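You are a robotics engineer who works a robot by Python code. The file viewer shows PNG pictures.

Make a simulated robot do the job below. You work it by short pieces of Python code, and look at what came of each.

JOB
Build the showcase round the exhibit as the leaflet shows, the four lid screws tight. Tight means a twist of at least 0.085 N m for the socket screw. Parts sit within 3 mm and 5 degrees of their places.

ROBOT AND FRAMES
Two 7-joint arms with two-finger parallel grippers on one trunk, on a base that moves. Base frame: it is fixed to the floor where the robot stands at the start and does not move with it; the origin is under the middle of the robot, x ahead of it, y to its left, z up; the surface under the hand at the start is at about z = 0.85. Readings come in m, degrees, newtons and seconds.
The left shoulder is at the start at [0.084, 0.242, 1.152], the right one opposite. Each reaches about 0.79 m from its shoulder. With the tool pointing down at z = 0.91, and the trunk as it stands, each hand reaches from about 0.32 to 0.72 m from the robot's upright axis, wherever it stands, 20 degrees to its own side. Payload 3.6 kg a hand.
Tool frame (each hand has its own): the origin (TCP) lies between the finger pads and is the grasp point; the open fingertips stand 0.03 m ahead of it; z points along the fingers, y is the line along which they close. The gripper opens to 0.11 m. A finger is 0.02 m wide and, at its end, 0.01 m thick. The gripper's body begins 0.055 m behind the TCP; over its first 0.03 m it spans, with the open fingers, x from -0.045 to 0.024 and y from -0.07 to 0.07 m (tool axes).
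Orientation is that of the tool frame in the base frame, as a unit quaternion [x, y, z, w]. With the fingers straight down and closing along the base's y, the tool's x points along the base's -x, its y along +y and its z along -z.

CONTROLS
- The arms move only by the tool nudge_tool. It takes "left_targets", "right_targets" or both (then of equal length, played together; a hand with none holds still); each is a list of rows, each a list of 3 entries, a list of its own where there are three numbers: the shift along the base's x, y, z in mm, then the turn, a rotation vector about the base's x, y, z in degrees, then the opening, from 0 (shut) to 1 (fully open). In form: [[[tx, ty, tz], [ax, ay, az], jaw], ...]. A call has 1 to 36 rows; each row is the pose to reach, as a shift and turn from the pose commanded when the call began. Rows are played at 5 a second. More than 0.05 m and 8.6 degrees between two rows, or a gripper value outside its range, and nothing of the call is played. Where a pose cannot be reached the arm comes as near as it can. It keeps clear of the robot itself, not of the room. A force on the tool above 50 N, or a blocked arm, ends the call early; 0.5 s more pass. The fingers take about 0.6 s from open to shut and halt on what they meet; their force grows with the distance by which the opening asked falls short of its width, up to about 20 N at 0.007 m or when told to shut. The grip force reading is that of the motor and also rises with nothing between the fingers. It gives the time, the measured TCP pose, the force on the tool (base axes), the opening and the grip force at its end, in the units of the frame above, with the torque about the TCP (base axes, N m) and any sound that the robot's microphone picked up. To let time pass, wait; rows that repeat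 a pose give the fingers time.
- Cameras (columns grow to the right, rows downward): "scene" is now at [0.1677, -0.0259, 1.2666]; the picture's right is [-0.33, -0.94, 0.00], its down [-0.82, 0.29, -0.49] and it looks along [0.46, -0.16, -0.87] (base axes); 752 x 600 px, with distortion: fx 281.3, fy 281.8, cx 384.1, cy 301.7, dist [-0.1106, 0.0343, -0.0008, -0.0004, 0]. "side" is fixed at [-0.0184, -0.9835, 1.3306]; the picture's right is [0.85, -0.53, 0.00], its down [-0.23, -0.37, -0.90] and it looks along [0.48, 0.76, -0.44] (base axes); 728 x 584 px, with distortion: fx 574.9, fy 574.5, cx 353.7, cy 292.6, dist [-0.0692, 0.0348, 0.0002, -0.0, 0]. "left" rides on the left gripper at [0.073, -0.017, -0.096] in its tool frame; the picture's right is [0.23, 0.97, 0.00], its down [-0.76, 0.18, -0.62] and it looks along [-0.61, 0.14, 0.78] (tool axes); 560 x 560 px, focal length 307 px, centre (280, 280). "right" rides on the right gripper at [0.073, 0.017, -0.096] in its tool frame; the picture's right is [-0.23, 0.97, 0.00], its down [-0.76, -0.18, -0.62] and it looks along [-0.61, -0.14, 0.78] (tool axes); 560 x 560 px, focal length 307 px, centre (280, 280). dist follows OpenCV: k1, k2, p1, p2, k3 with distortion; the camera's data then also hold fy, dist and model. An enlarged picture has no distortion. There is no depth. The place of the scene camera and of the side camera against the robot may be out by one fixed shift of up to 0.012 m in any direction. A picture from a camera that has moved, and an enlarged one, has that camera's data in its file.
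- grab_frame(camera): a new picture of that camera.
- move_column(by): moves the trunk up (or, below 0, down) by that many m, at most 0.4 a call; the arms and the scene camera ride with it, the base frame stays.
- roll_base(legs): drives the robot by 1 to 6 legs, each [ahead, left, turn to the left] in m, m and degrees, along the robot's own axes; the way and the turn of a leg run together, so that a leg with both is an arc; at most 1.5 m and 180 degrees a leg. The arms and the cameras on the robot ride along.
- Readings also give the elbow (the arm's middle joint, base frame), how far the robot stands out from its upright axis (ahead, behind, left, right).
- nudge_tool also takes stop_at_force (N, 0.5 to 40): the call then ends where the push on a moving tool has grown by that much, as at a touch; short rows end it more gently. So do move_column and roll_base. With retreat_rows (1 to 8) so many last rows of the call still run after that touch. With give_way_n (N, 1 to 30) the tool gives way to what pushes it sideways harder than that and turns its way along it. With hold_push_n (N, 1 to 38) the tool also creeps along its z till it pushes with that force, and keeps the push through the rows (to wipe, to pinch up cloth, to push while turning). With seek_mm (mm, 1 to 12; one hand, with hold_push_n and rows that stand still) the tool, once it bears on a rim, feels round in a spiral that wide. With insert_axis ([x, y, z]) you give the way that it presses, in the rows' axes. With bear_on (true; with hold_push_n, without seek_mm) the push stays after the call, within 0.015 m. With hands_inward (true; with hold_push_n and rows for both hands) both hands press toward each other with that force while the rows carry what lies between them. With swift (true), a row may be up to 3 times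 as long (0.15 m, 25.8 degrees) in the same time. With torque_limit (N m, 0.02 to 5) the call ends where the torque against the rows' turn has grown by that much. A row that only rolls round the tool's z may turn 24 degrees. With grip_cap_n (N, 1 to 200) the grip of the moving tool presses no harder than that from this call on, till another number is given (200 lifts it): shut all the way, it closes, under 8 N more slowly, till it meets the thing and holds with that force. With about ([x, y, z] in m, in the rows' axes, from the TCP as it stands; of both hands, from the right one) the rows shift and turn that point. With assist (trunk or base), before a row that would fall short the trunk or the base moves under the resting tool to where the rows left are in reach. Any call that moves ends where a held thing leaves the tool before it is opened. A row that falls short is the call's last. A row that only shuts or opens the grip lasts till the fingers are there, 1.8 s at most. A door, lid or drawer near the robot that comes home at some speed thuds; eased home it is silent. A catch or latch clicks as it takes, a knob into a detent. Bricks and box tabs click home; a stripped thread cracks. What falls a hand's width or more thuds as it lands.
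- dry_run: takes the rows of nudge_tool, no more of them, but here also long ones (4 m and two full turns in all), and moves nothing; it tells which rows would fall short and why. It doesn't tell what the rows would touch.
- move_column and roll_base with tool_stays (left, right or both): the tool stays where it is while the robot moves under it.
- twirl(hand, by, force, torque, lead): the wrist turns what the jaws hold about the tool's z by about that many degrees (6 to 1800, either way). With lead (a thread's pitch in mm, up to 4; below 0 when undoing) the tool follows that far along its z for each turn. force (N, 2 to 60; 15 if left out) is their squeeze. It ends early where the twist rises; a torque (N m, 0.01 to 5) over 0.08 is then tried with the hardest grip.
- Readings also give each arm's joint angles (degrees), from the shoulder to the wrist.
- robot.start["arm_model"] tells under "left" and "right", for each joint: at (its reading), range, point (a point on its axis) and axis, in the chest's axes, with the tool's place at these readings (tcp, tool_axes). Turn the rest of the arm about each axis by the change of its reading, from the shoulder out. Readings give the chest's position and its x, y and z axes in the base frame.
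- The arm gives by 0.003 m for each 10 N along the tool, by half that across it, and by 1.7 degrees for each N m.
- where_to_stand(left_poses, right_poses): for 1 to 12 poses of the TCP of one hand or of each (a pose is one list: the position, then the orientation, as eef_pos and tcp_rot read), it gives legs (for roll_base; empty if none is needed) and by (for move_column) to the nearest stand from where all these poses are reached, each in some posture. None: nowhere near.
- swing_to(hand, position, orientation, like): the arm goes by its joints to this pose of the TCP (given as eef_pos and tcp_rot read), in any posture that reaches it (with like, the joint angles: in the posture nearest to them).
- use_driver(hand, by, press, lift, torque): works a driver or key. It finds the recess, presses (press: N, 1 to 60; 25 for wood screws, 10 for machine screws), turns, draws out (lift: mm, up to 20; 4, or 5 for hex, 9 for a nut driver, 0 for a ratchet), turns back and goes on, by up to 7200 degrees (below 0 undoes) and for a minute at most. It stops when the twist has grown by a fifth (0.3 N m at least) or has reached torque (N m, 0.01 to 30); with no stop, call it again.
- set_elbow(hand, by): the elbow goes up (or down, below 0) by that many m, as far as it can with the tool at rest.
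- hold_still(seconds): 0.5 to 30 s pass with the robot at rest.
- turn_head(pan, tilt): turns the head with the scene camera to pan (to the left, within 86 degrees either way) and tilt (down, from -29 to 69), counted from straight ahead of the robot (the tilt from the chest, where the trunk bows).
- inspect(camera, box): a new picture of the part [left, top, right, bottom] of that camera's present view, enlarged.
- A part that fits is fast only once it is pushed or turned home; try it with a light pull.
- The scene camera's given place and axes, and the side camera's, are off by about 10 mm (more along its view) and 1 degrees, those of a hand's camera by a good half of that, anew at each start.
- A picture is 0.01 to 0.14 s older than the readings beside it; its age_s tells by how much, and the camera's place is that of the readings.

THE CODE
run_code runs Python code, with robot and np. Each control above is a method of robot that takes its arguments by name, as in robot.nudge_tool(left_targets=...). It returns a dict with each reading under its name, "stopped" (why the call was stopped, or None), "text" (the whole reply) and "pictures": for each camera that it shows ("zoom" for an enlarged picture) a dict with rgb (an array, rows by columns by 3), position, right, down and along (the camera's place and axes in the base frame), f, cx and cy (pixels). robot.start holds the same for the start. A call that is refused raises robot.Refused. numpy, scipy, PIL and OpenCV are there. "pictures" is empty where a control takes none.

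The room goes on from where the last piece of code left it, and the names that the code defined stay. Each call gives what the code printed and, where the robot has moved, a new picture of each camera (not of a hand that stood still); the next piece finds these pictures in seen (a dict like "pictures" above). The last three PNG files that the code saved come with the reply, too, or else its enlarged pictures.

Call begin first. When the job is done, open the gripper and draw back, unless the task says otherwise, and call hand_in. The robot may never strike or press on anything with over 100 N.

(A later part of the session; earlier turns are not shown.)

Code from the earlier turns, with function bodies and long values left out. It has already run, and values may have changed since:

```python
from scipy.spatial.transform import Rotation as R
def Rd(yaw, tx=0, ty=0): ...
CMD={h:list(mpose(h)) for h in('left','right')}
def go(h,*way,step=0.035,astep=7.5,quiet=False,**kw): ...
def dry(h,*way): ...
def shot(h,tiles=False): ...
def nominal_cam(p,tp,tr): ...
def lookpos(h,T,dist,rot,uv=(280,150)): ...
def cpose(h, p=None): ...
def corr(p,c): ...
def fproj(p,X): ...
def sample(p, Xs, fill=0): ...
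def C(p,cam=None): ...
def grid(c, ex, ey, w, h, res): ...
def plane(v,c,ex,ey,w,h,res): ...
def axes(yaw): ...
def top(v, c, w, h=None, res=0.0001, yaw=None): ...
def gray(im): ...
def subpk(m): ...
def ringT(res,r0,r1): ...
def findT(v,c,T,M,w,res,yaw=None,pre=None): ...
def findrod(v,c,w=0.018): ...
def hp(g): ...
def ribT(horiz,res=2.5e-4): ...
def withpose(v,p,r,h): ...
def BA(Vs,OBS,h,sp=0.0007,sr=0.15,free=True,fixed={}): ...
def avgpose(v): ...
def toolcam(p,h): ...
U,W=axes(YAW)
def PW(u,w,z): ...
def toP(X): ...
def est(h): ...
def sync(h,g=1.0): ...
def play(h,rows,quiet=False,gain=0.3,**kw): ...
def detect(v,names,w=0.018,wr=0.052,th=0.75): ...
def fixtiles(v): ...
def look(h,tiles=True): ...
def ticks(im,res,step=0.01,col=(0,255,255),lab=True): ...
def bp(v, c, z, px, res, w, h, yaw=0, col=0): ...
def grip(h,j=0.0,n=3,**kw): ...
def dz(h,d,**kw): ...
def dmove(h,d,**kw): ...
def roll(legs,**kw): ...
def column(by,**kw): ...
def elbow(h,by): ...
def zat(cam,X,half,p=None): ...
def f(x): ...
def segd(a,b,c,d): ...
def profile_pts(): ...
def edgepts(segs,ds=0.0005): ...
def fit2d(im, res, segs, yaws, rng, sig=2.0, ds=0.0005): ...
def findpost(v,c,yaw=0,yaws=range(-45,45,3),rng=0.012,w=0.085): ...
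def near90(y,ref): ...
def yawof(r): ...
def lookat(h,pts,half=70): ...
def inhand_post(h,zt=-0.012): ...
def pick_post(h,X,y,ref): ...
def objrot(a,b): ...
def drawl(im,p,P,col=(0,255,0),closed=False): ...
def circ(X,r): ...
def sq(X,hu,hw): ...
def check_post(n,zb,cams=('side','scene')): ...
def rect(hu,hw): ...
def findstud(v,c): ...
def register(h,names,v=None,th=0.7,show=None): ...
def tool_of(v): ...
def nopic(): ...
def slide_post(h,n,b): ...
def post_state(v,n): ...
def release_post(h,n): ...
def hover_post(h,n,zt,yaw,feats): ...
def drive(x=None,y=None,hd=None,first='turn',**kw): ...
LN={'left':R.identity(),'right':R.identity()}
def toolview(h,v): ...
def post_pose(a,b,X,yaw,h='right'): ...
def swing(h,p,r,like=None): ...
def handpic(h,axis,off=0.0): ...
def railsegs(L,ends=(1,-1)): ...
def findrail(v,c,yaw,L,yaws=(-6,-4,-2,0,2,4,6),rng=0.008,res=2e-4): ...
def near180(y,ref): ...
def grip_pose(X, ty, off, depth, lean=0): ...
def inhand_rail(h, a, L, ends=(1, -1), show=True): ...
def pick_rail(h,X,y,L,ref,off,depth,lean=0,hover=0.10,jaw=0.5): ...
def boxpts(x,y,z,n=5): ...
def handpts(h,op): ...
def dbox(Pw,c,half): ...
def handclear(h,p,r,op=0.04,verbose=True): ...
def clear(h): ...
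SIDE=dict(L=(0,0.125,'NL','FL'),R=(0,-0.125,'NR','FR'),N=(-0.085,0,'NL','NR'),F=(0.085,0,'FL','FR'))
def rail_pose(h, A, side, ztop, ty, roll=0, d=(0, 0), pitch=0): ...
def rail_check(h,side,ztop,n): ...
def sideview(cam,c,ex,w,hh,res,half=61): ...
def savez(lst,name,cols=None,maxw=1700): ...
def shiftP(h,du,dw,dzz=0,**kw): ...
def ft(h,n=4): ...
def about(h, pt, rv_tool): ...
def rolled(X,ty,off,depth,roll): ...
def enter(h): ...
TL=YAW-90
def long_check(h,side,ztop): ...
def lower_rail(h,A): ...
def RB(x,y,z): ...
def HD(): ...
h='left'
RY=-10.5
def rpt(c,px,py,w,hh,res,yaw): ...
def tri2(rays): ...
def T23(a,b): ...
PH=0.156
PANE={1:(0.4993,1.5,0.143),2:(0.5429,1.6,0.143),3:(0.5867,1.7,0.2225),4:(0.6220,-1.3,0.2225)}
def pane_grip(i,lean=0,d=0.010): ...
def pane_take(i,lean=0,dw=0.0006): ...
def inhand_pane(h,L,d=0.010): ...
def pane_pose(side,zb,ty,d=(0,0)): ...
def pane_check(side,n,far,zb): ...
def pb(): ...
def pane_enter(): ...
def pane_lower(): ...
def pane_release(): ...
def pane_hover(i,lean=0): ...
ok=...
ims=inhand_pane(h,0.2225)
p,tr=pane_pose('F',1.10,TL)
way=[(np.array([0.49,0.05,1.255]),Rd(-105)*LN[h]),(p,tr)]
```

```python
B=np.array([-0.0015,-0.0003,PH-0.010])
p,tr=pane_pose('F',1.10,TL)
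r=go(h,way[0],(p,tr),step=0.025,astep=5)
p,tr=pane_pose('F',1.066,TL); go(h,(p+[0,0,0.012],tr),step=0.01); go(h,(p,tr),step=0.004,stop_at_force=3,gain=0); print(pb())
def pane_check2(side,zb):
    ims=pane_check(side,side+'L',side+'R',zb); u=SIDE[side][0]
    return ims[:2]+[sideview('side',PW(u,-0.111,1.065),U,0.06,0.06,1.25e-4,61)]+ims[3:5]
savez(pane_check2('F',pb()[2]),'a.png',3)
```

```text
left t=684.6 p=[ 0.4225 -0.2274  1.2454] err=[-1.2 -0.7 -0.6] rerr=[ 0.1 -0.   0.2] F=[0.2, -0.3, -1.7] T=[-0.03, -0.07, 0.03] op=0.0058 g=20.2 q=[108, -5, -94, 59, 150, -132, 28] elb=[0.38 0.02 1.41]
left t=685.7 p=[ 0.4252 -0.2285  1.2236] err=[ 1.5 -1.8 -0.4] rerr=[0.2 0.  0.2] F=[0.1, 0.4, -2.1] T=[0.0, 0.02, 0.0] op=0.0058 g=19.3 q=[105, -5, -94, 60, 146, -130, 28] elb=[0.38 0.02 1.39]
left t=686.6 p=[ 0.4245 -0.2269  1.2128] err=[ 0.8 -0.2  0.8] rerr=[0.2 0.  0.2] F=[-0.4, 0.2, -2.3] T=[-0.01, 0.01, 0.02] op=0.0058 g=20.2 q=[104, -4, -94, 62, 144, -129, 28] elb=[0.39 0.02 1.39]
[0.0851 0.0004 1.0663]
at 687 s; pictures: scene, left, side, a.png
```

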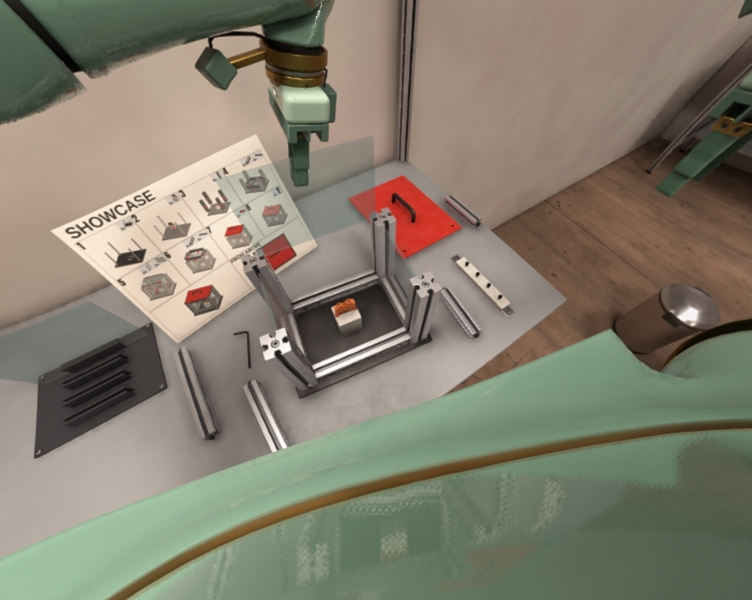

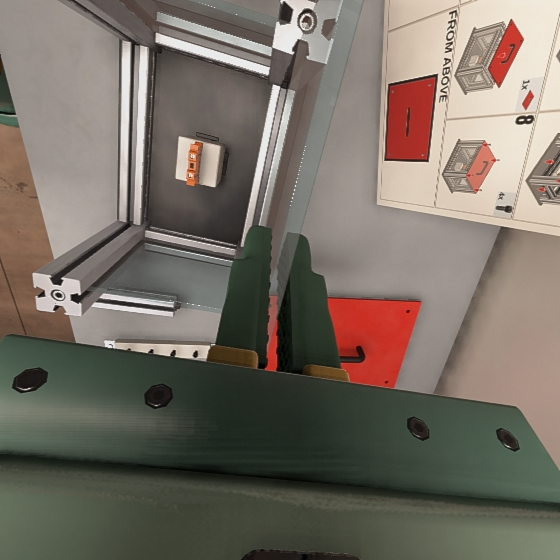

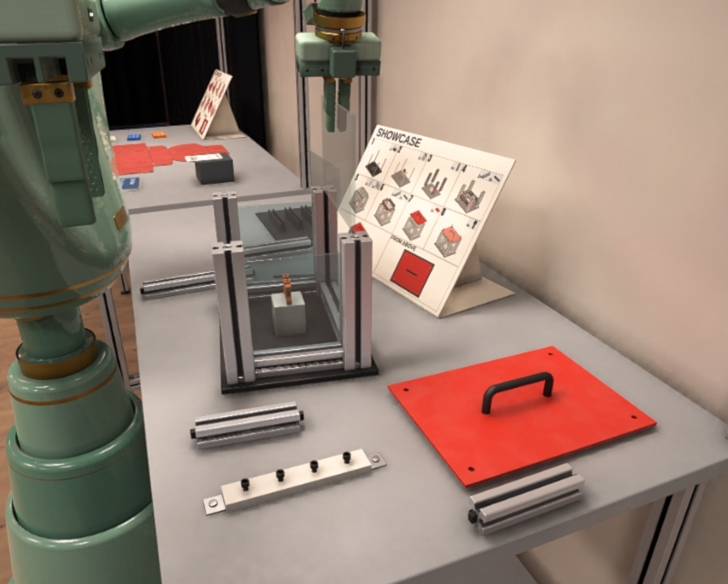

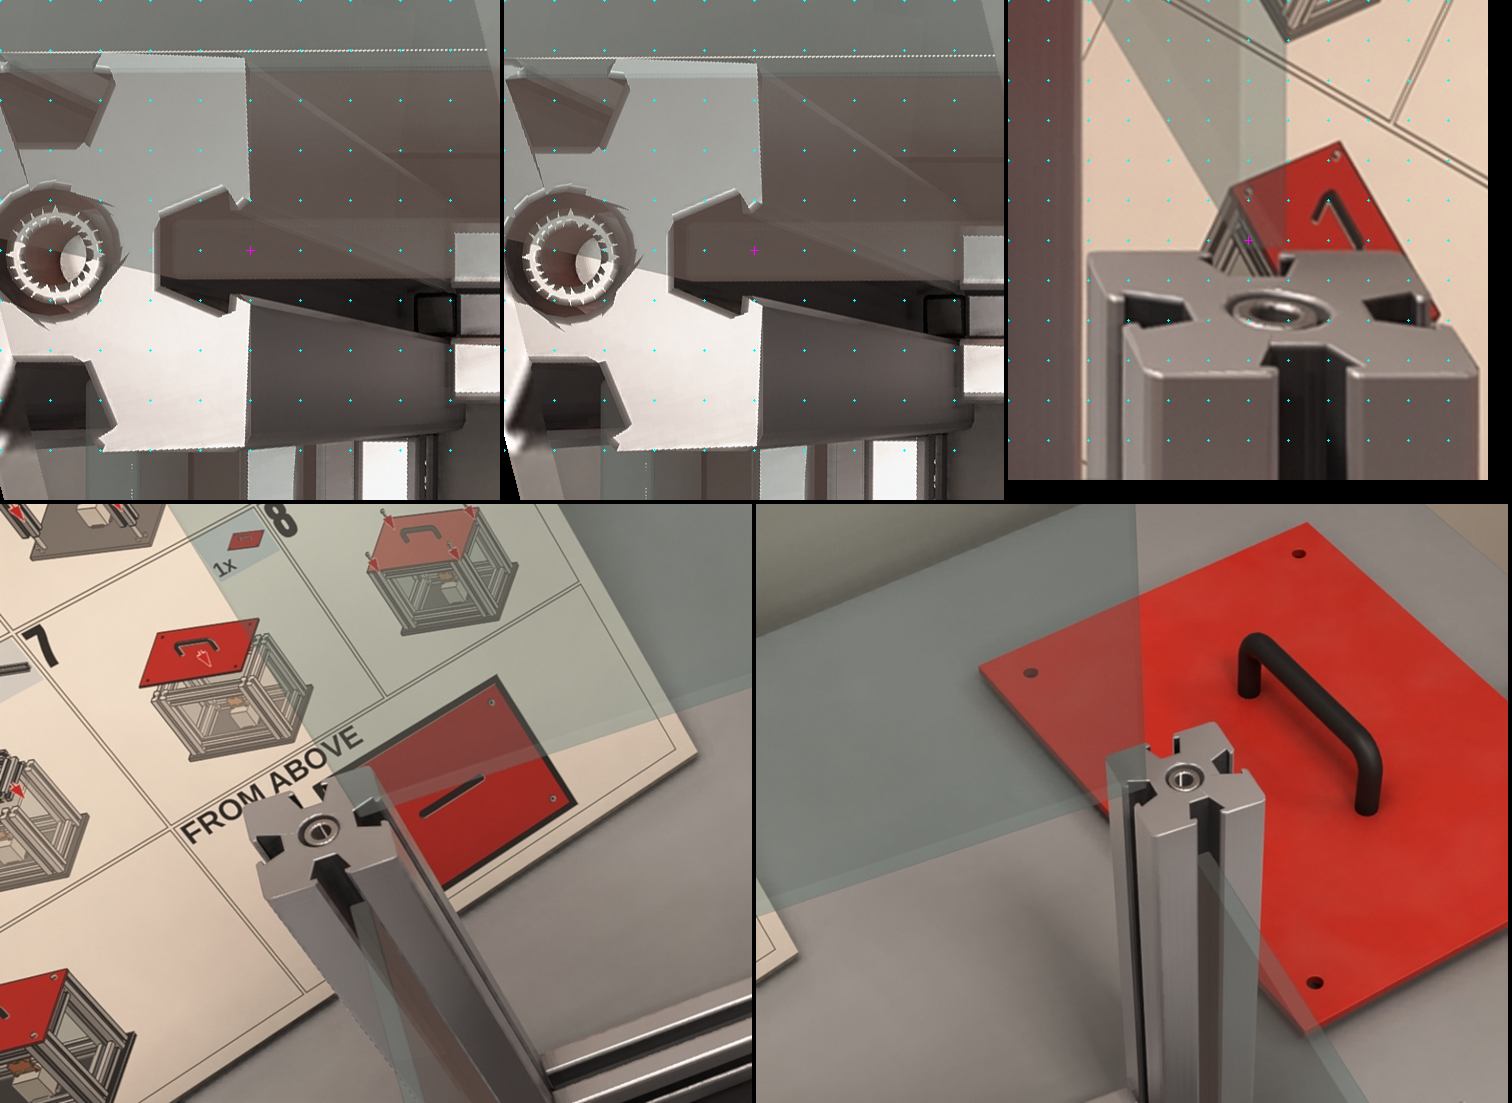

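```python
p,tr=about(h,B,[0,0,0.25]); go(h,(p-U*0.0003,tr),gain=0)
im=sideview('side',PW(0.085,-0.111,1.065),U,0.06,0.06,1.25e-4,61)
ok=pane_enter()
if ok: ok=pane_lower()
print(ok)
savez([im,zat('scene',PW(0.085,0,0.96),100)['rgb']],'a.png',3)
```

```text
left t=687.0 p=[ 0.4242 -0.2267  1.2126] err=[ 0.8 -0.1  0.6] rerr=[0.2 0.1 0.1] F=[-0.7, -0.1, -2.1] T=[-0.03, 0.0, 0.04] op=0.0058 g=20.2 q=[104, -4, -94, 62, 144, -129, 27] elb=[0.39 0.02 1.39]
left t=688.8 p=[ 0.4234 -0.2284  1.205 ] err=[-0.  -1.8  1. ] rerr=[0.2 0.1 0.1] F=[0.0, -1.0, -2.0] T=[0.01, -0.01, 0.02] op=0.0058 g=19.7 q=[103, -4, -94, 62, 143, -128, 27] elb=[0.39 0.02 1.38]
left t=690.3 p=[ 0.4246 -0.2278  1.185 ] err=[ 1.2 -1.2  1. ] rerr=[0.2 0.1 0.1] F=[0.3, -0.7, -2.8] T=[0.03, 0.0, 0.0] op=0.0058 g=20.1 q=[100, -4, -94, 63, 140, -126, 26] elb=[0.39 0.03 1.37]
[0.0853 0.0005 1.0383]
left t=696.4 p=[ 0.4233 -0.227   1.0422] err=[-0.1 -0.4 -0.5] rerr=[0.2 0.1 0.1] F=[-0.4, -0.7, -2.1] T=[-0.03, -0.01, 0.0] op=0.0058 g=20.0 q=[84, -5, -96, 59, 118, -113, 18] elb=[0.39 0.02 1.28]
[0.0848 0.0003 0.8962]
   >> stopped in row 16 (left hand): the force on the tool changed by as much as was asked; the commanded pose now lies on the row's line, as far along as the tool got
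STOP left t=700.0 p=[ 0.4233 -0.2277  1.0311] err=[ -0.1  -1.1 -11.6] rerr=[0.2 0.1 0.1] F=[0.0, -0.2, -1.3] T=[-0.08, 0.03, 0.02] op=0.0058 g=20.5 q=[82, -6, -96, 58, 116, -112, 17] elb=[0.38 0.02 1.27]
[ 0.0845 -0.0006  0.8851]
True
at 700 s; pictures: scene, left, side, a.png
```

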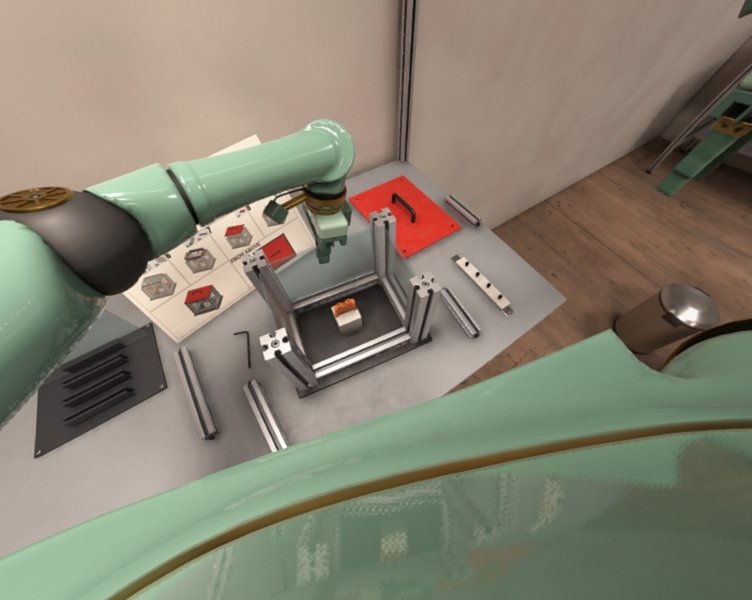

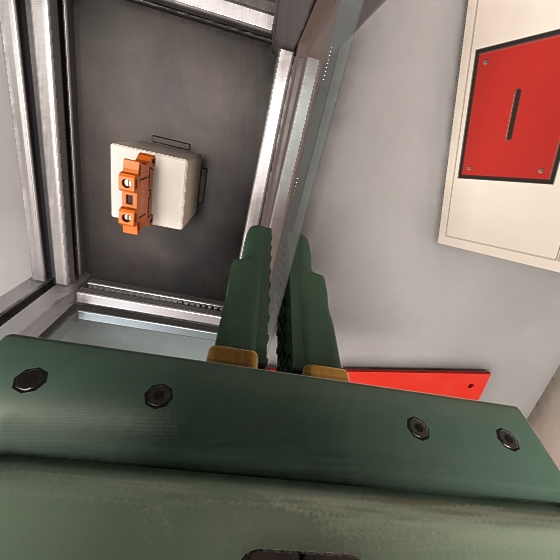

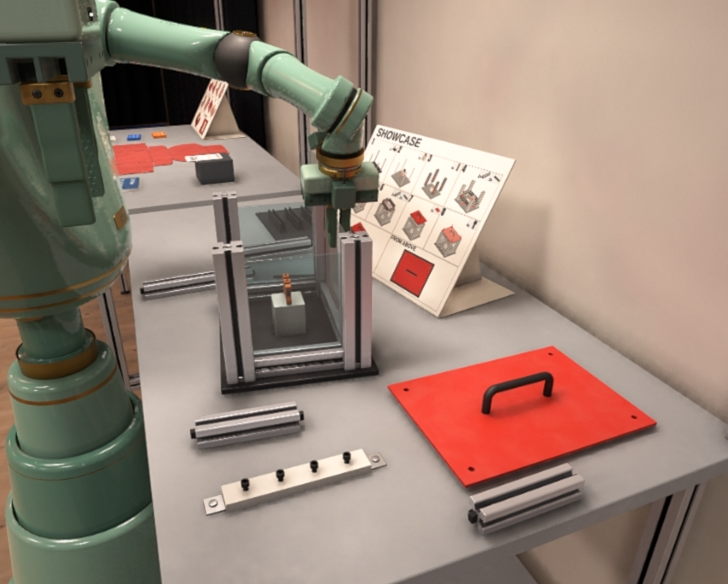

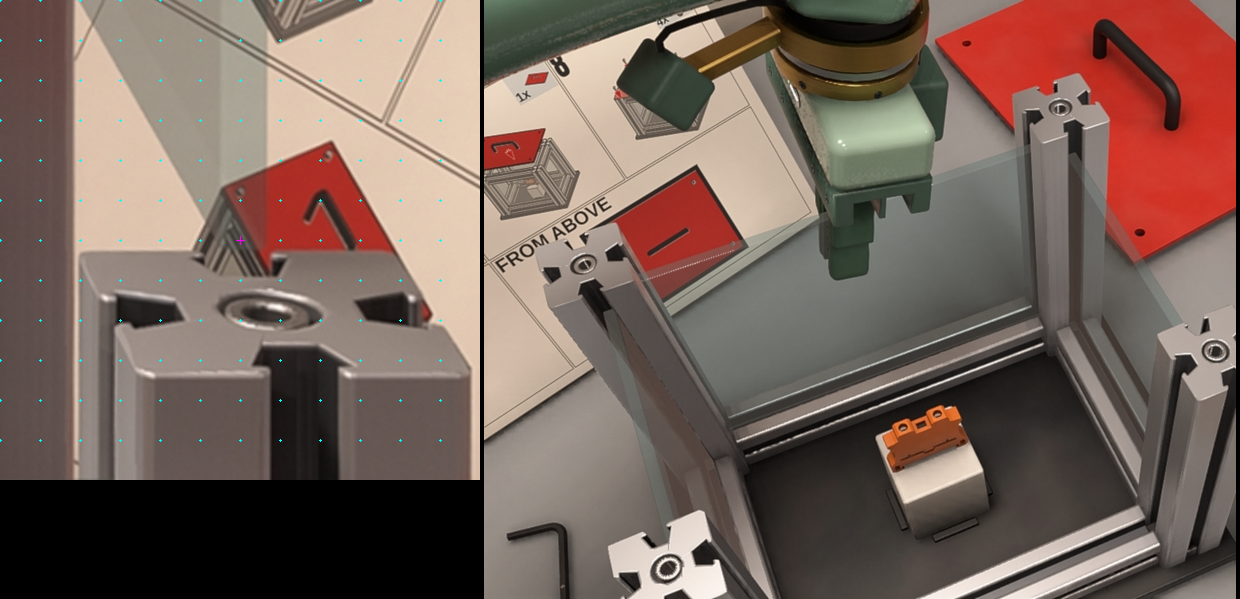

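```python
assert pane_release()
savez([pane_hover(4,12)],'a.png')
```

```text
left t=701.0 p=[ 0.4246 -0.2268  1.0313] err=[1.5 0.8 0.2] rerr=[0.  0.1 0. ] F=[-0.9, 0.5, 0.1] T=[-0.02, 0.01, 0.04] op=0.0216 g=0.1 q=[82, -6, -96, 58, 116, -112, 17] elb=[0.38 0.02 1.27]
left t=703.5 p=[ 0.4246 -0.2257  1.0808] err=[ 1.5  1.9 -0.3] rerr=[0.  0.1 0. ] F=[-0.3, 0.8, -0.6] T=[0.03, -0.03, 0.01] op=0.0216 g=0.1 q=[88, -4, -95, 62, 123, -117, 21] elb=[0.39 0.02 1.3 ]
left t=704.8 p=[ 0.4229 -0.2262  1.1612] err=[-0.2  1.4  0.1] rerr=[0.  0.1 0. ] F=[0.3, -0.4, -0.2] T=[-0.02, 0.02, 0.04] op=0.0216 g=0.0 q=[97, -4, -94, 64, 136, -124, 26] elb=[0.4  0.02 1.35]
left t=710.2 p=[0.6845 0.2848 1.0573] err=[ 0.3  0.8 -1.3] rerr=[ 0.  -0.1  0.2] F=[0.4, 0.4, -0.5] T=[0.0, -0.01, 0.0] op=0.0197 g=0.0 q=[79, 59, -85, 62, 106, -101, -40] elb=[0.41 0.35 1.29]
left t=710.4 p=[0.6844 0.2846 1.0575] err=[ 0.2  0.6 -0.8] rerr=[-0.1 -0.2  0. ] F=[-0.7, 0.7, 0.2] T=[0.01, -0.01, 0.03] op=0.0197 g=0.0 q=[79, 59, -85, 62, 106, -101, -40] elb=[0.41 0.35 1.29]
0.6209274220785844 0.4039356514557381
at 710 s; pictures: scene, left, side, a.png
```

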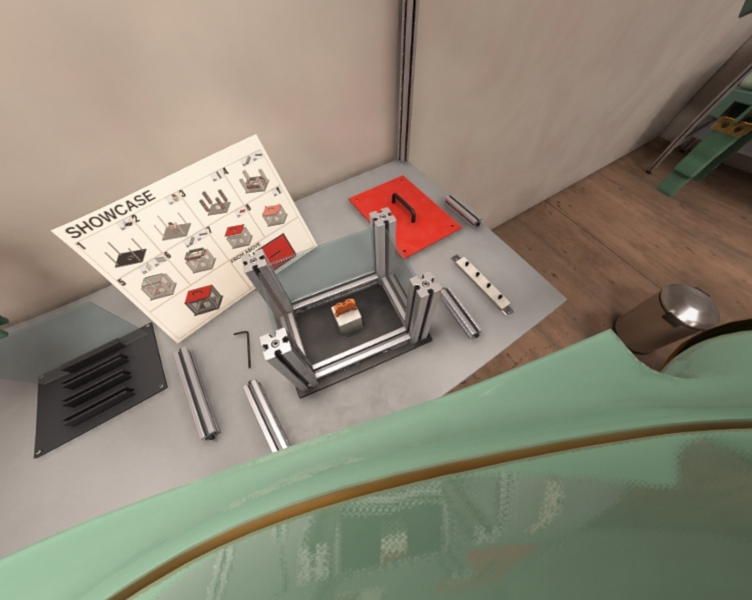

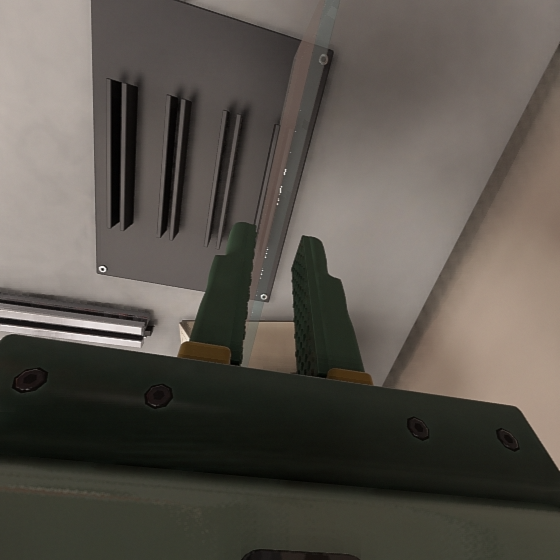

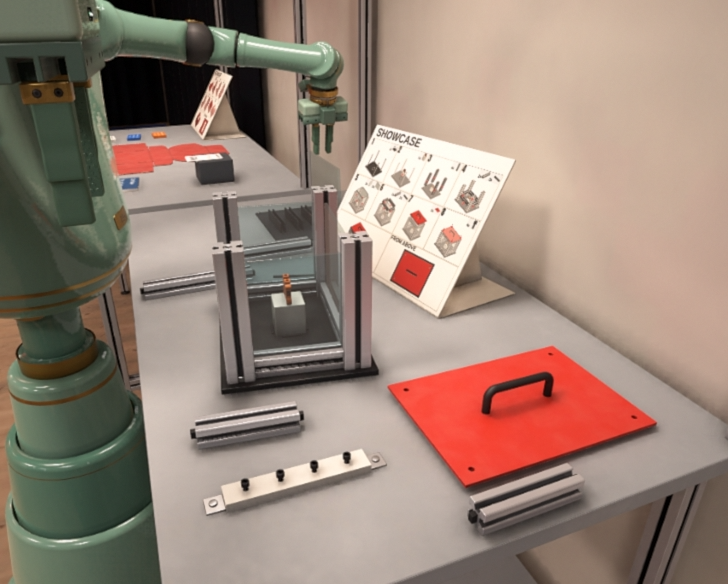

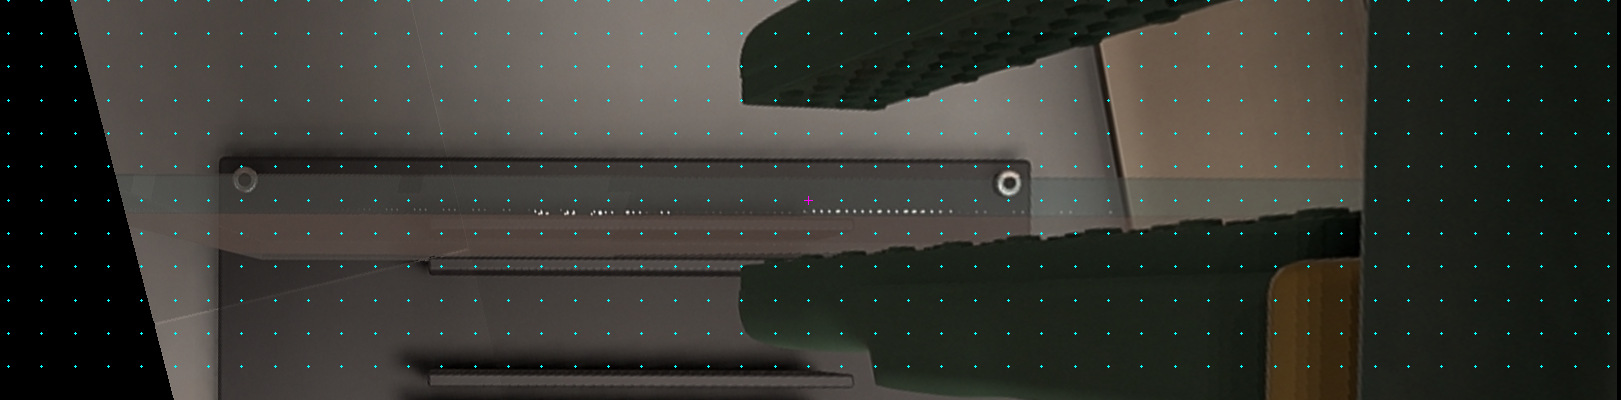

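```python
PANE[4]=(0.6224,-1.3,0.2225)
assert pane_take(4,12,0.0)
r=go(h,(CMD[h][0]+[-0.01,0.002,0.03],Rd(RY-90)*LN[h]),(np.array([0.57,0.28,1.25]),),step=0.02)
dz(h,0); ims=inhand_pane(h,0.2225)
p,tr=pane_pose('N',1.10,TL)
way=[(np.array([0.47,0.05,1.255]),Rd(-105)*LN[h]),(p,tr)]
dry(h,*way,(p-[0,0,0.22],))
savez(ims[1:],'a.png')
```

```text
left t=712.9 p=[0.6865 0.2842 1.0032] err=[ 0.7  0.5 -0.4] rerr=[-0.2 -0.1 -0. ] F=[-0.1, 0.0, 0.7] T=[0.02, 0.02, -0.01] op=0.0197 g=0.0 q=[75, 56, -88, 56, 104, -91, -45] elb=[0.41 0.34 1.27]
before (array([ 0.192 ,  0.1165, -0.165 ]), array([ 0.0111, -0.0013,  0.    ]))
left t=715.1 p=[0.6865 0.284  1.0034] err=[ 0.3  0.1 -0. ] rerr=[-0.  -0.1 -0.2] F=[1.3, -0.7, 1.4] T=[0.0, -0.03, -0.04] op=0.0058 g=19.9 q=[75, 56, -88, 56, 103, -91, -45] elb=[0.41 0.34 1.27]
after (array([ 0.74  , -0.6433,  1.24  ]), array([-0.0094, -0.0777, -0.05  ]))
left t=717.5 p=[0.6871 0.2845 1.0165] err=[1.1 0.5 1.1] rerr=[-0.  -0.1 -0.1] F=[0.7, -0.5, -2.3] T=[-0.01, -0.01, -0.02] op=0.0058 g=20.3 q=[76, 57, -88, 57, 104, -93, -44] elb=[0.41 0.35 1.27]
left t=719.3 p=[0.6854 0.2834 1.0493] err=[ 0.2 -0.7  0.9] rerr=[-0.  -0.1 -0. ] F=[-0.2, 0.5, -2.8] T=[-0.02, -0.03, 0.01] op=0.0058 g=20.3 q=[80, 59, -87, 61, 106, -98, -41] elb=[0.41 0.35 1.29]
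lifted (array([ 0.1386,  0.0283, -2.6933]), array([-0.015 ,  0.0123, -0.0133]))
left t=723.9 p=[0.5703 0.2803 1.2508] err=[0.3 0.3 0.8] rerr=[-0.1  0.1 -0.1] F=[0.5, -0.7, -3.2] T=[0.0, -0.02, 0.01] op=0.0058 g=20.4 q=[109, 76, -90, 97, 145, -147, 3] elb=[0.35 0.42 1.36]
left t=724.3 p=[0.5698 0.2802 1.2503] err=[-0.1  0.1  0.2] rerr=[ 0.   0.  -0.1] F=[0.5, -0.3, -2.8] T=[0.01, 0.01, -0.03] op=0.0058 g=20.1 q=[109, 76, -90, 97, 145, -147, 3] elb=[0.35 0.43 1.36]
every row is in reach
at 724 s; pictures: scene, left, side, a.png
```

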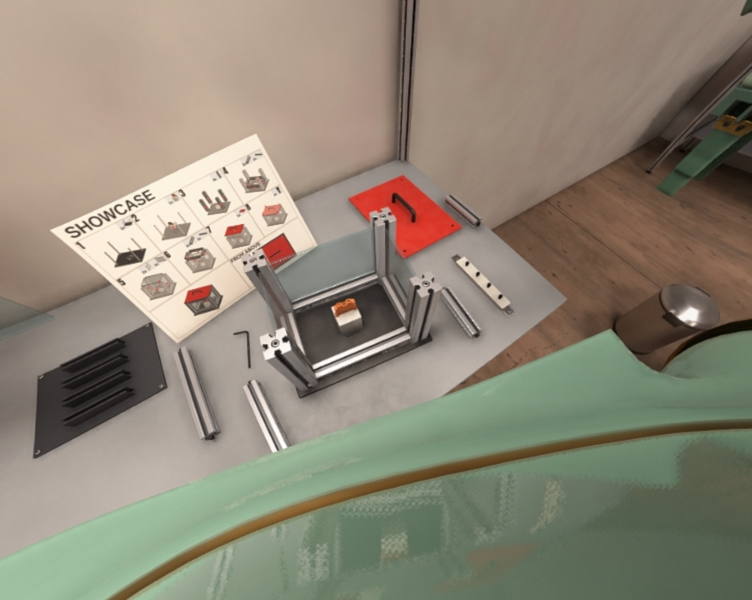

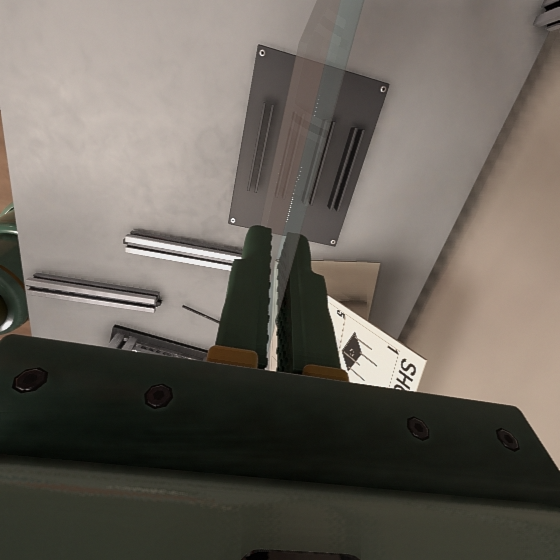

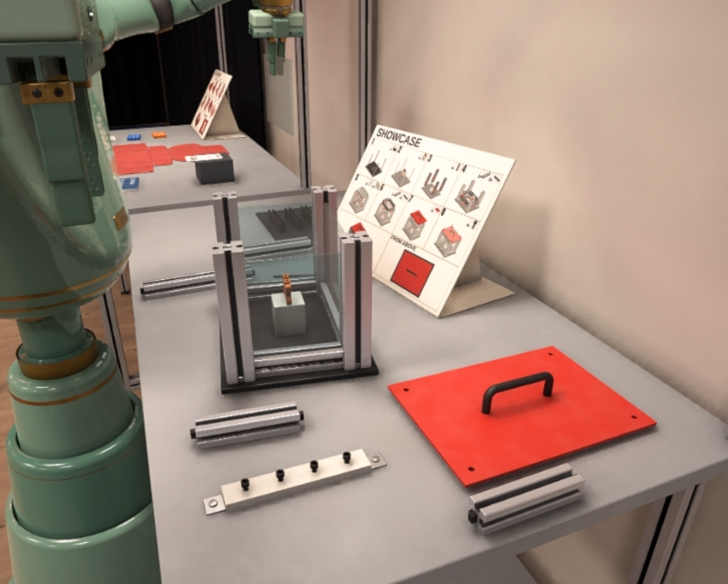

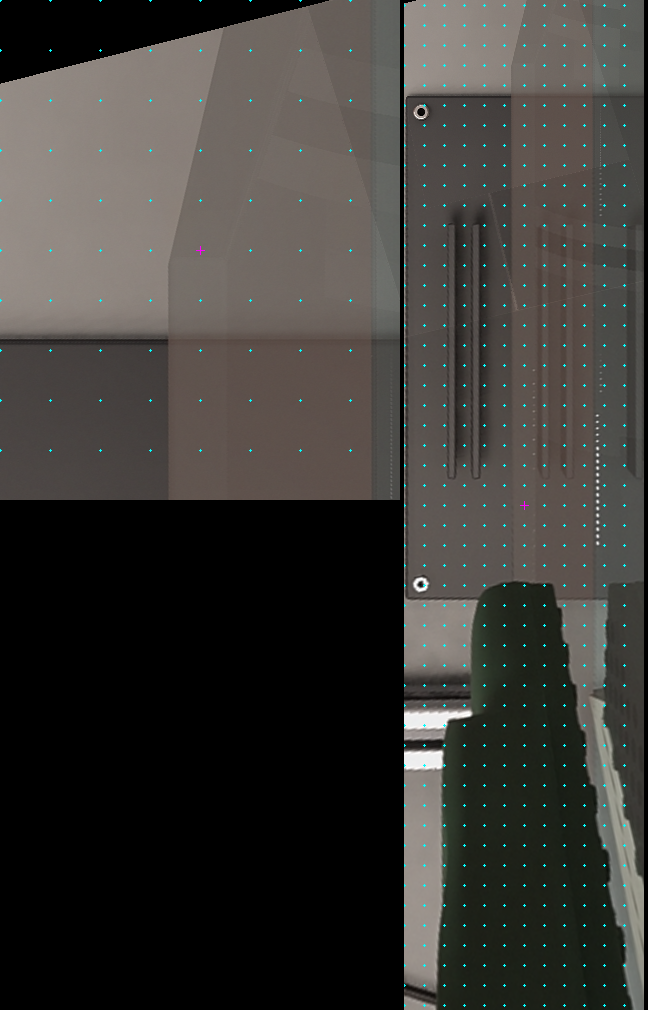

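```python
B=np.array([-0.0008,-0.0003,PH-0.010])
p,tr=pane_pose('N',1.10,TL)
r=go(h,way[0],(p,tr),step=0.025,astep=5)
assert not r['bad']
p,tr=pane_pose('N',1.066,TL); go(h,(p+[0,0,0.012],tr),step=0.01); go(h,(p,tr),step=0.004,stop_at_force=3,gain=0); print(pb())
savez(pane_check2('N',pb()[2]),'a.png',3)
```

```text
left t=729.7 p=[ 0.2646 -0.1686  1.2465] err=[1.2 1.5 0.5] rerr=[-0.1  0.3  0.1] F=[0.7, 0.2, -2.4] T=[-0.01, -0.01, 0.02] op=0.0058 g=20.0 q=[116, -1, -93, 98, 155, -117, 52] elb=[0.38 0.05 1.46]
left t=730.7 p=[ 0.2634 -0.1713  1.2251] err=[-0.  -1.2  1.1] rerr=[-0.   0.2  0.1] F=[-0.6, -0.4, -2.5] T=[-0.02, -0.03, 0.0] op=0.0058 g=20.2 q=[114, -1, -95, 99, 151, -115, 52] elb=[0.39 0.05 1.44]
left t=732.0 p=[ 0.2645 -0.1707  1.2129] err=[ 1.1 -0.6  0.9] rerr=[-0.   0.1 -0.2] F=[0.5, 0.8, -2.6] T=[-0.05, 0.02, -0.02] op=0.0058 g=19.7 q=[112, -1, -95, 100, 149, -114, 52] elb=[0.39 0.05 1.44]
[-0.0849 -0.0004  1.0666]
at 732 s; pictures: scene, left, side, a.png
```

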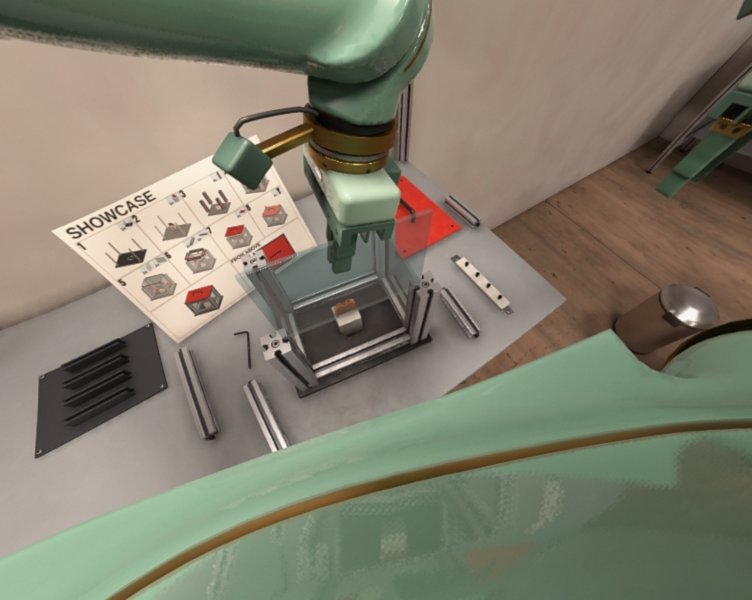

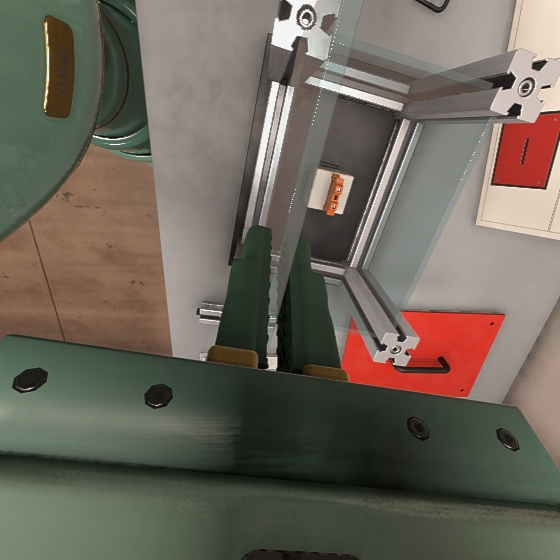

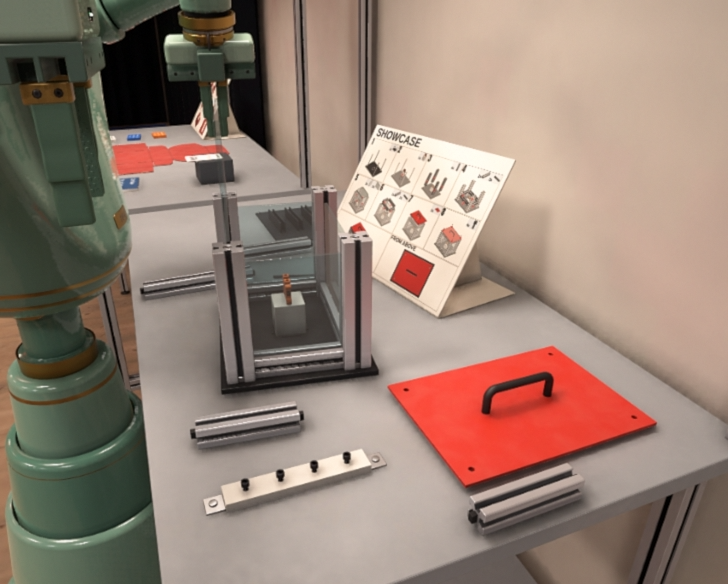

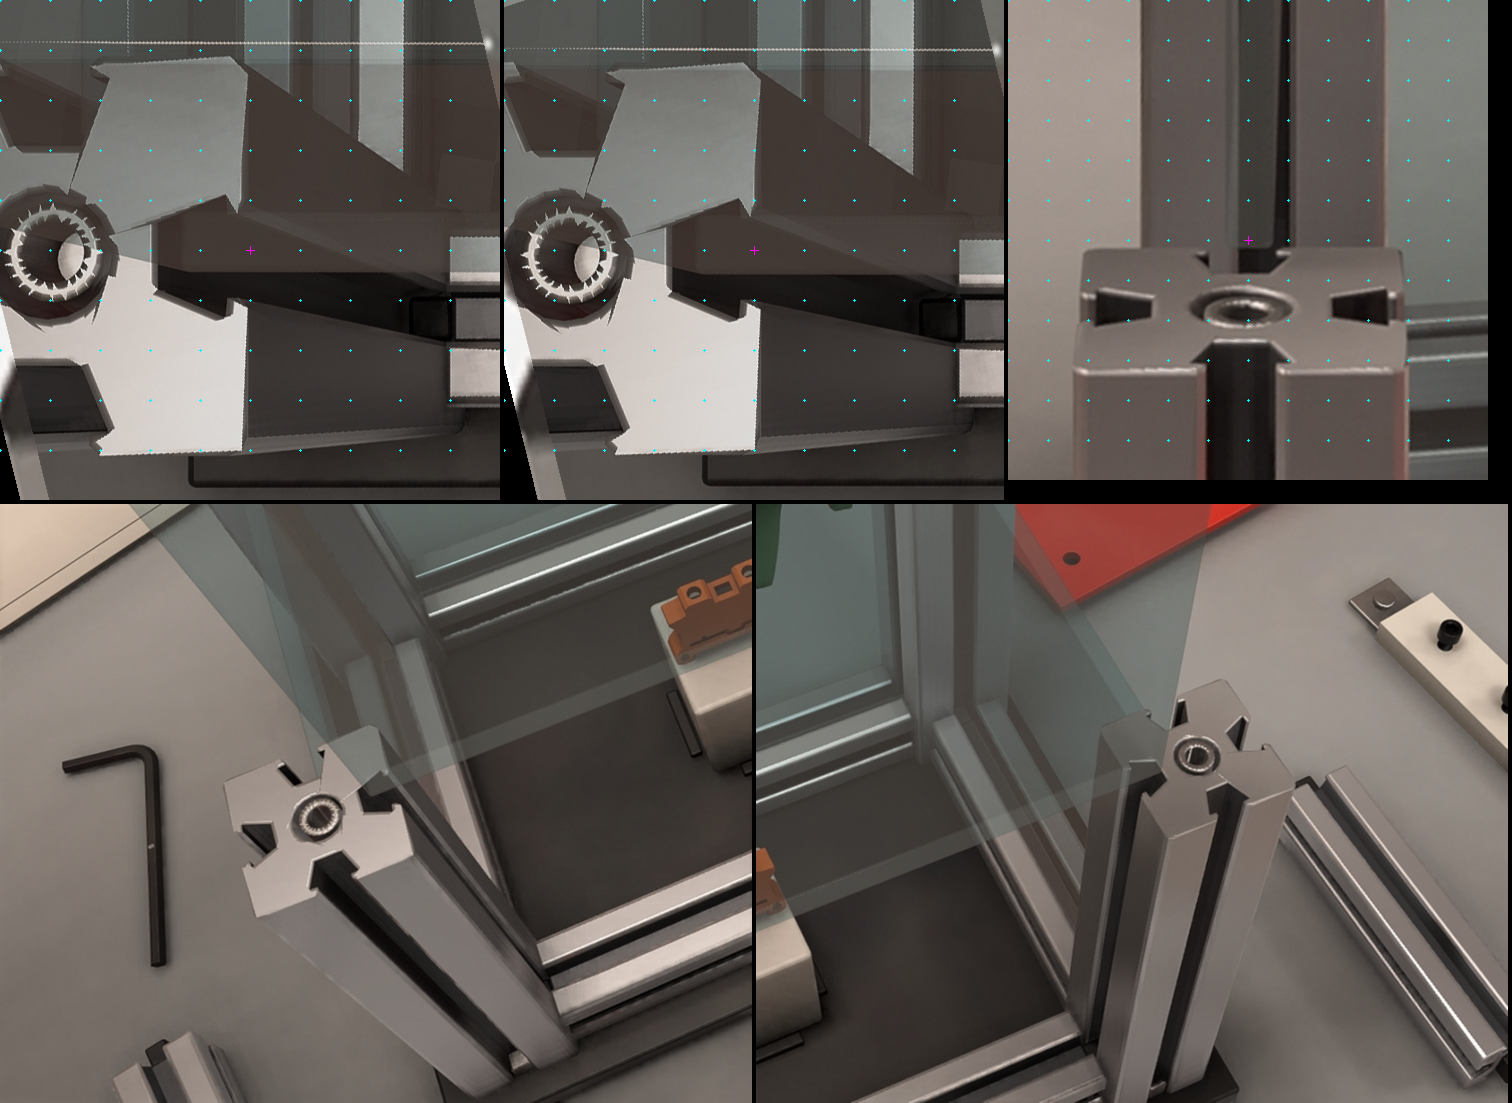

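```python
shiftP(h,-0.9,0,0)
im=sideview('side',PW(-0.085,-0.111,1.065),U,0.06,0.06,1.25e-4,61)
ok=pane_enter()
if ok: ok=pane_lower()
print(ok)
savez([im,zat('side',PW(0,0,0.96),120)['rgb']],'a.png',3)
```

```text
left t=732.5 p=[ 0.2646 -0.171   1.2126] err=[ 2.  -1.2  0.6] rerr=[-0.   0.1 -0.2] F=[-0.7, 0.3, -2.3] T=[-0.01, -0.03, 0.01] op=0.0058 g=19.9 q=[112, -1, -95, 100, 149, -114, 52] elb=[0.39 0.05 1.44]
left t=734.5 p=[ 0.2636 -0.1706  1.2057] err=[ 1.  -0.8  1.7] rerr=[-0.   0.1 -0.2] F=[-0.2, 0.2, -2.3] T=[0.01, 0.01, -0.03] op=0.0058 g=20.0 q=[111, -1, -96, 101, 147, -113, 52] elb=[0.39 0.05 1.43]
left t=736.0 p=[ 0.2629 -0.1706  1.1855] err=[ 0.3 -0.8  1.5] rerr=[-0.1 -0.  -0.1] F=[-0.7, -0.3, -1.9] T=[0.01, -0.03, 0.02] op=0.0058 g=19.8 q=[107, -1, -96, 101, 143, -113, 53] elb=[0.39 0.04 1.41]
[-0.0854 -0.0009  1.0389]
left t=742.1 p=[ 0.2633 -0.1705  1.0425] err=[ 0.7 -0.7  0.4] rerr=[-0.1 -0.  -0.2] F=[-0.1, 0.2, -2.6] T=[-0.01, -0.02, 0.01] op=0.0058 g=19.7 q=[88, -3, -106, 98, 120, -105, 50] elb=[0.39 0.03 1.3 ]
[-0.085  -0.0006  0.8962]
   >> stopped in row 15 (left hand): the force on the tool changed by as much as was asked; the commanded pose now lies on the row's line, as far along as the tool got
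STOP left t=745.6 p=[ 0.2635 -0.1701  1.0305] err=[  0.9  -0.3 -11.6] rerr=[-0.1 -0.  -0.2] F=[0.2, -0.7, -0.5] T=[-0.22, 0.05, 0.02] op=0.0058 g=20.1 q=[86, -3, -106, 97, 118, -104, 50] elb=[0.4  0.03 1.3 ]
[-0.085  -0.0003  0.8847]
True
at 746 s; pictures: scene, left, side, a.png
```

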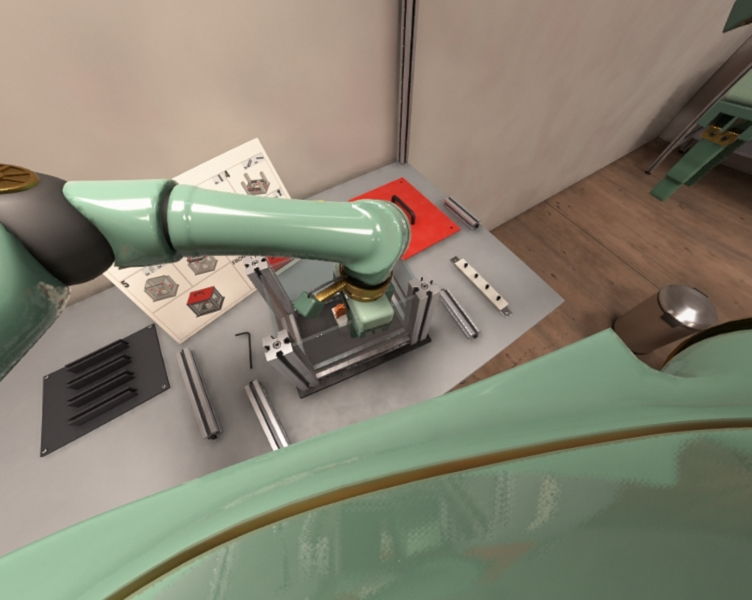

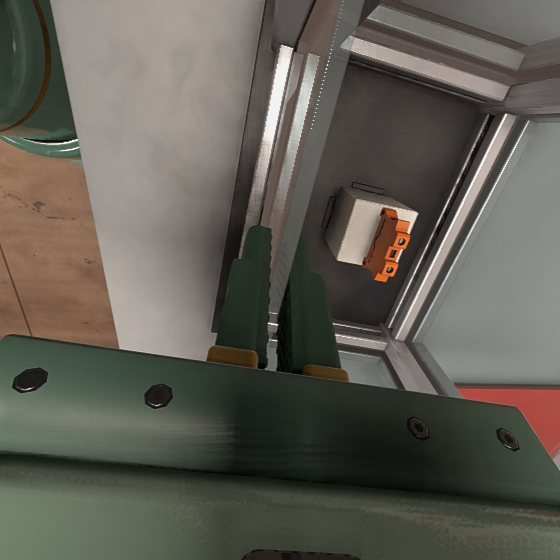

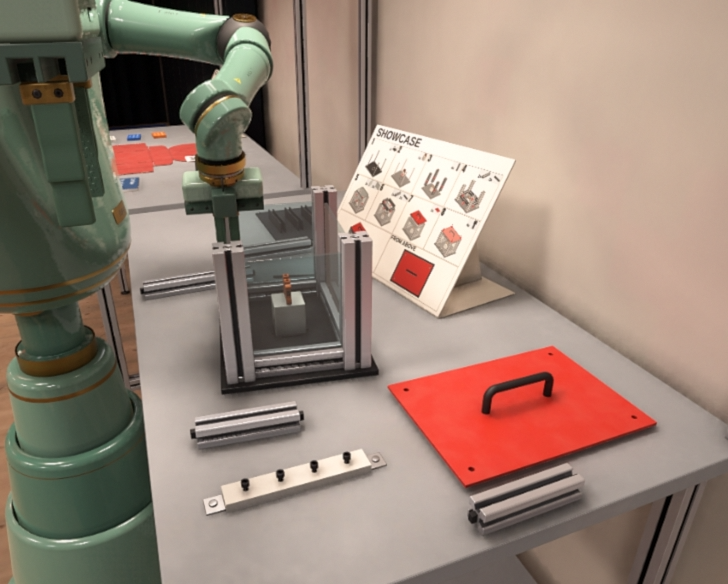

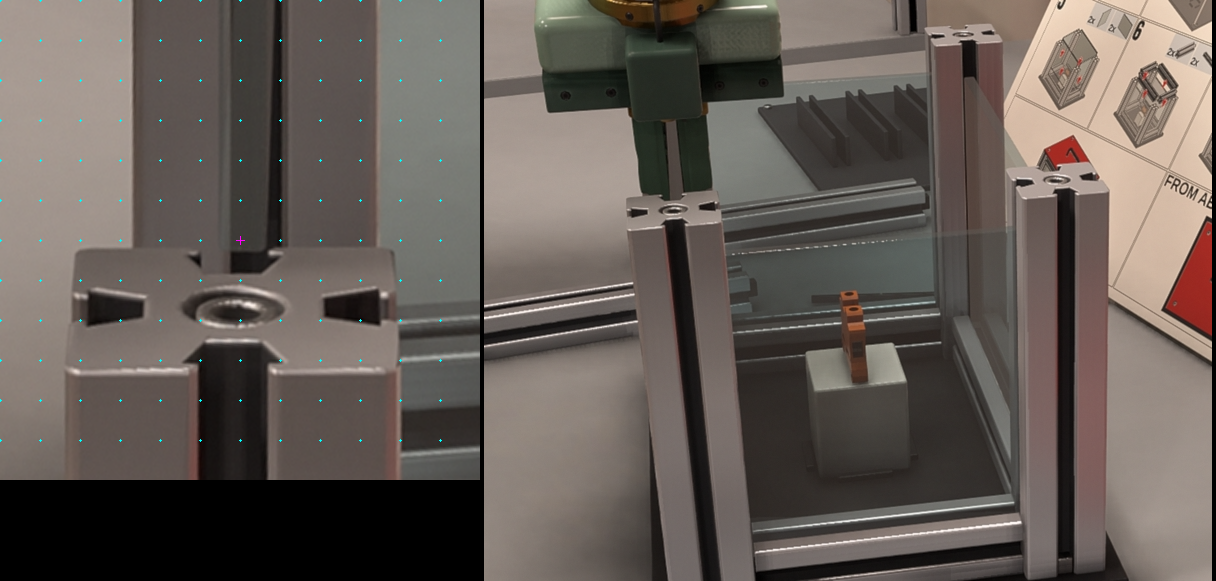

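```python
assert pane_release(); LN[h]=R.identity()
r=go(h,(PW(0,0.05,1.20),Rd(TL),0.9)); dz(h,0); va=look(h)
ZP=1.0405
savez([ticks(top(va,PW(0,0,ZP),0.32,0.24,res=2e-4)[0],2e-4,0.005)],'a.png')
```

```text
left t=746.6 p=[ 0.2623 -0.17    1.0308] err=[-1.   0.1  0.1] rerr=[-0.  0. -0.] F=[0.8, 0.9, 0.4] T=[0.0, 0.0, 0.0] op=0.0219 g=0.0 q=[86, -3, -106, 97, 118, -104, 50] elb=[0.4  0.03 1.3 ]
left t=749.0 p=[ 0.2639 -0.1704  1.0815] err=[ 0.6 -0.3  0.8] rerr=[-0.  0. -0.] F=[0.2, 0.4, 0.4] T=[-0.02, -0.02, 0.0] op=0.0219 g=0.0 q=[93, -2, -104, 100, 126, -106, 51] elb=[0.4  0.03 1.33]
left t=750.3 p=[ 0.2638 -0.1705  1.1617] err=[ 0.5 -0.4  1. ] rerr=[-0.2  0.  -0. ] F=[-0.4, -1.2, 0.5] T=[-0.04, -0.03, -0.01] op=0.0219 g=0.0 q=[104, -1, -98, 102, 138, -111, 52] elb=[0.4  0.04 1.39]
left t=751.5 p=[ 0.36   -0.1518  1.1997] err=[ 0.2  0.5 -0.3] rerr=[-0.   0.3  0.1] F=[0.3, 0.8, -0.5] T=[0.0, -0.01, -0.02] op=0.0991 g=0.1 q=[101, 16, -90, 102, 134, -110, 37] elb=[0.44 0.13 1.38]
left t=751.9 p=[ 0.3597 -0.1523  1.2005] err=[-0.1 -0.1  0.7] rerr=[ 0.  -0.   0.1] F=[0.9, 0.3, -0.4] T=[-0.04, 0.02, 0.0] op=0.0991 g=0.0 q=[101, 16, -90, 102, 134, -110, 37] elb=[0.44 0.13 1.38]
at 752 s; pictures: scene, left, side, a.png
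```

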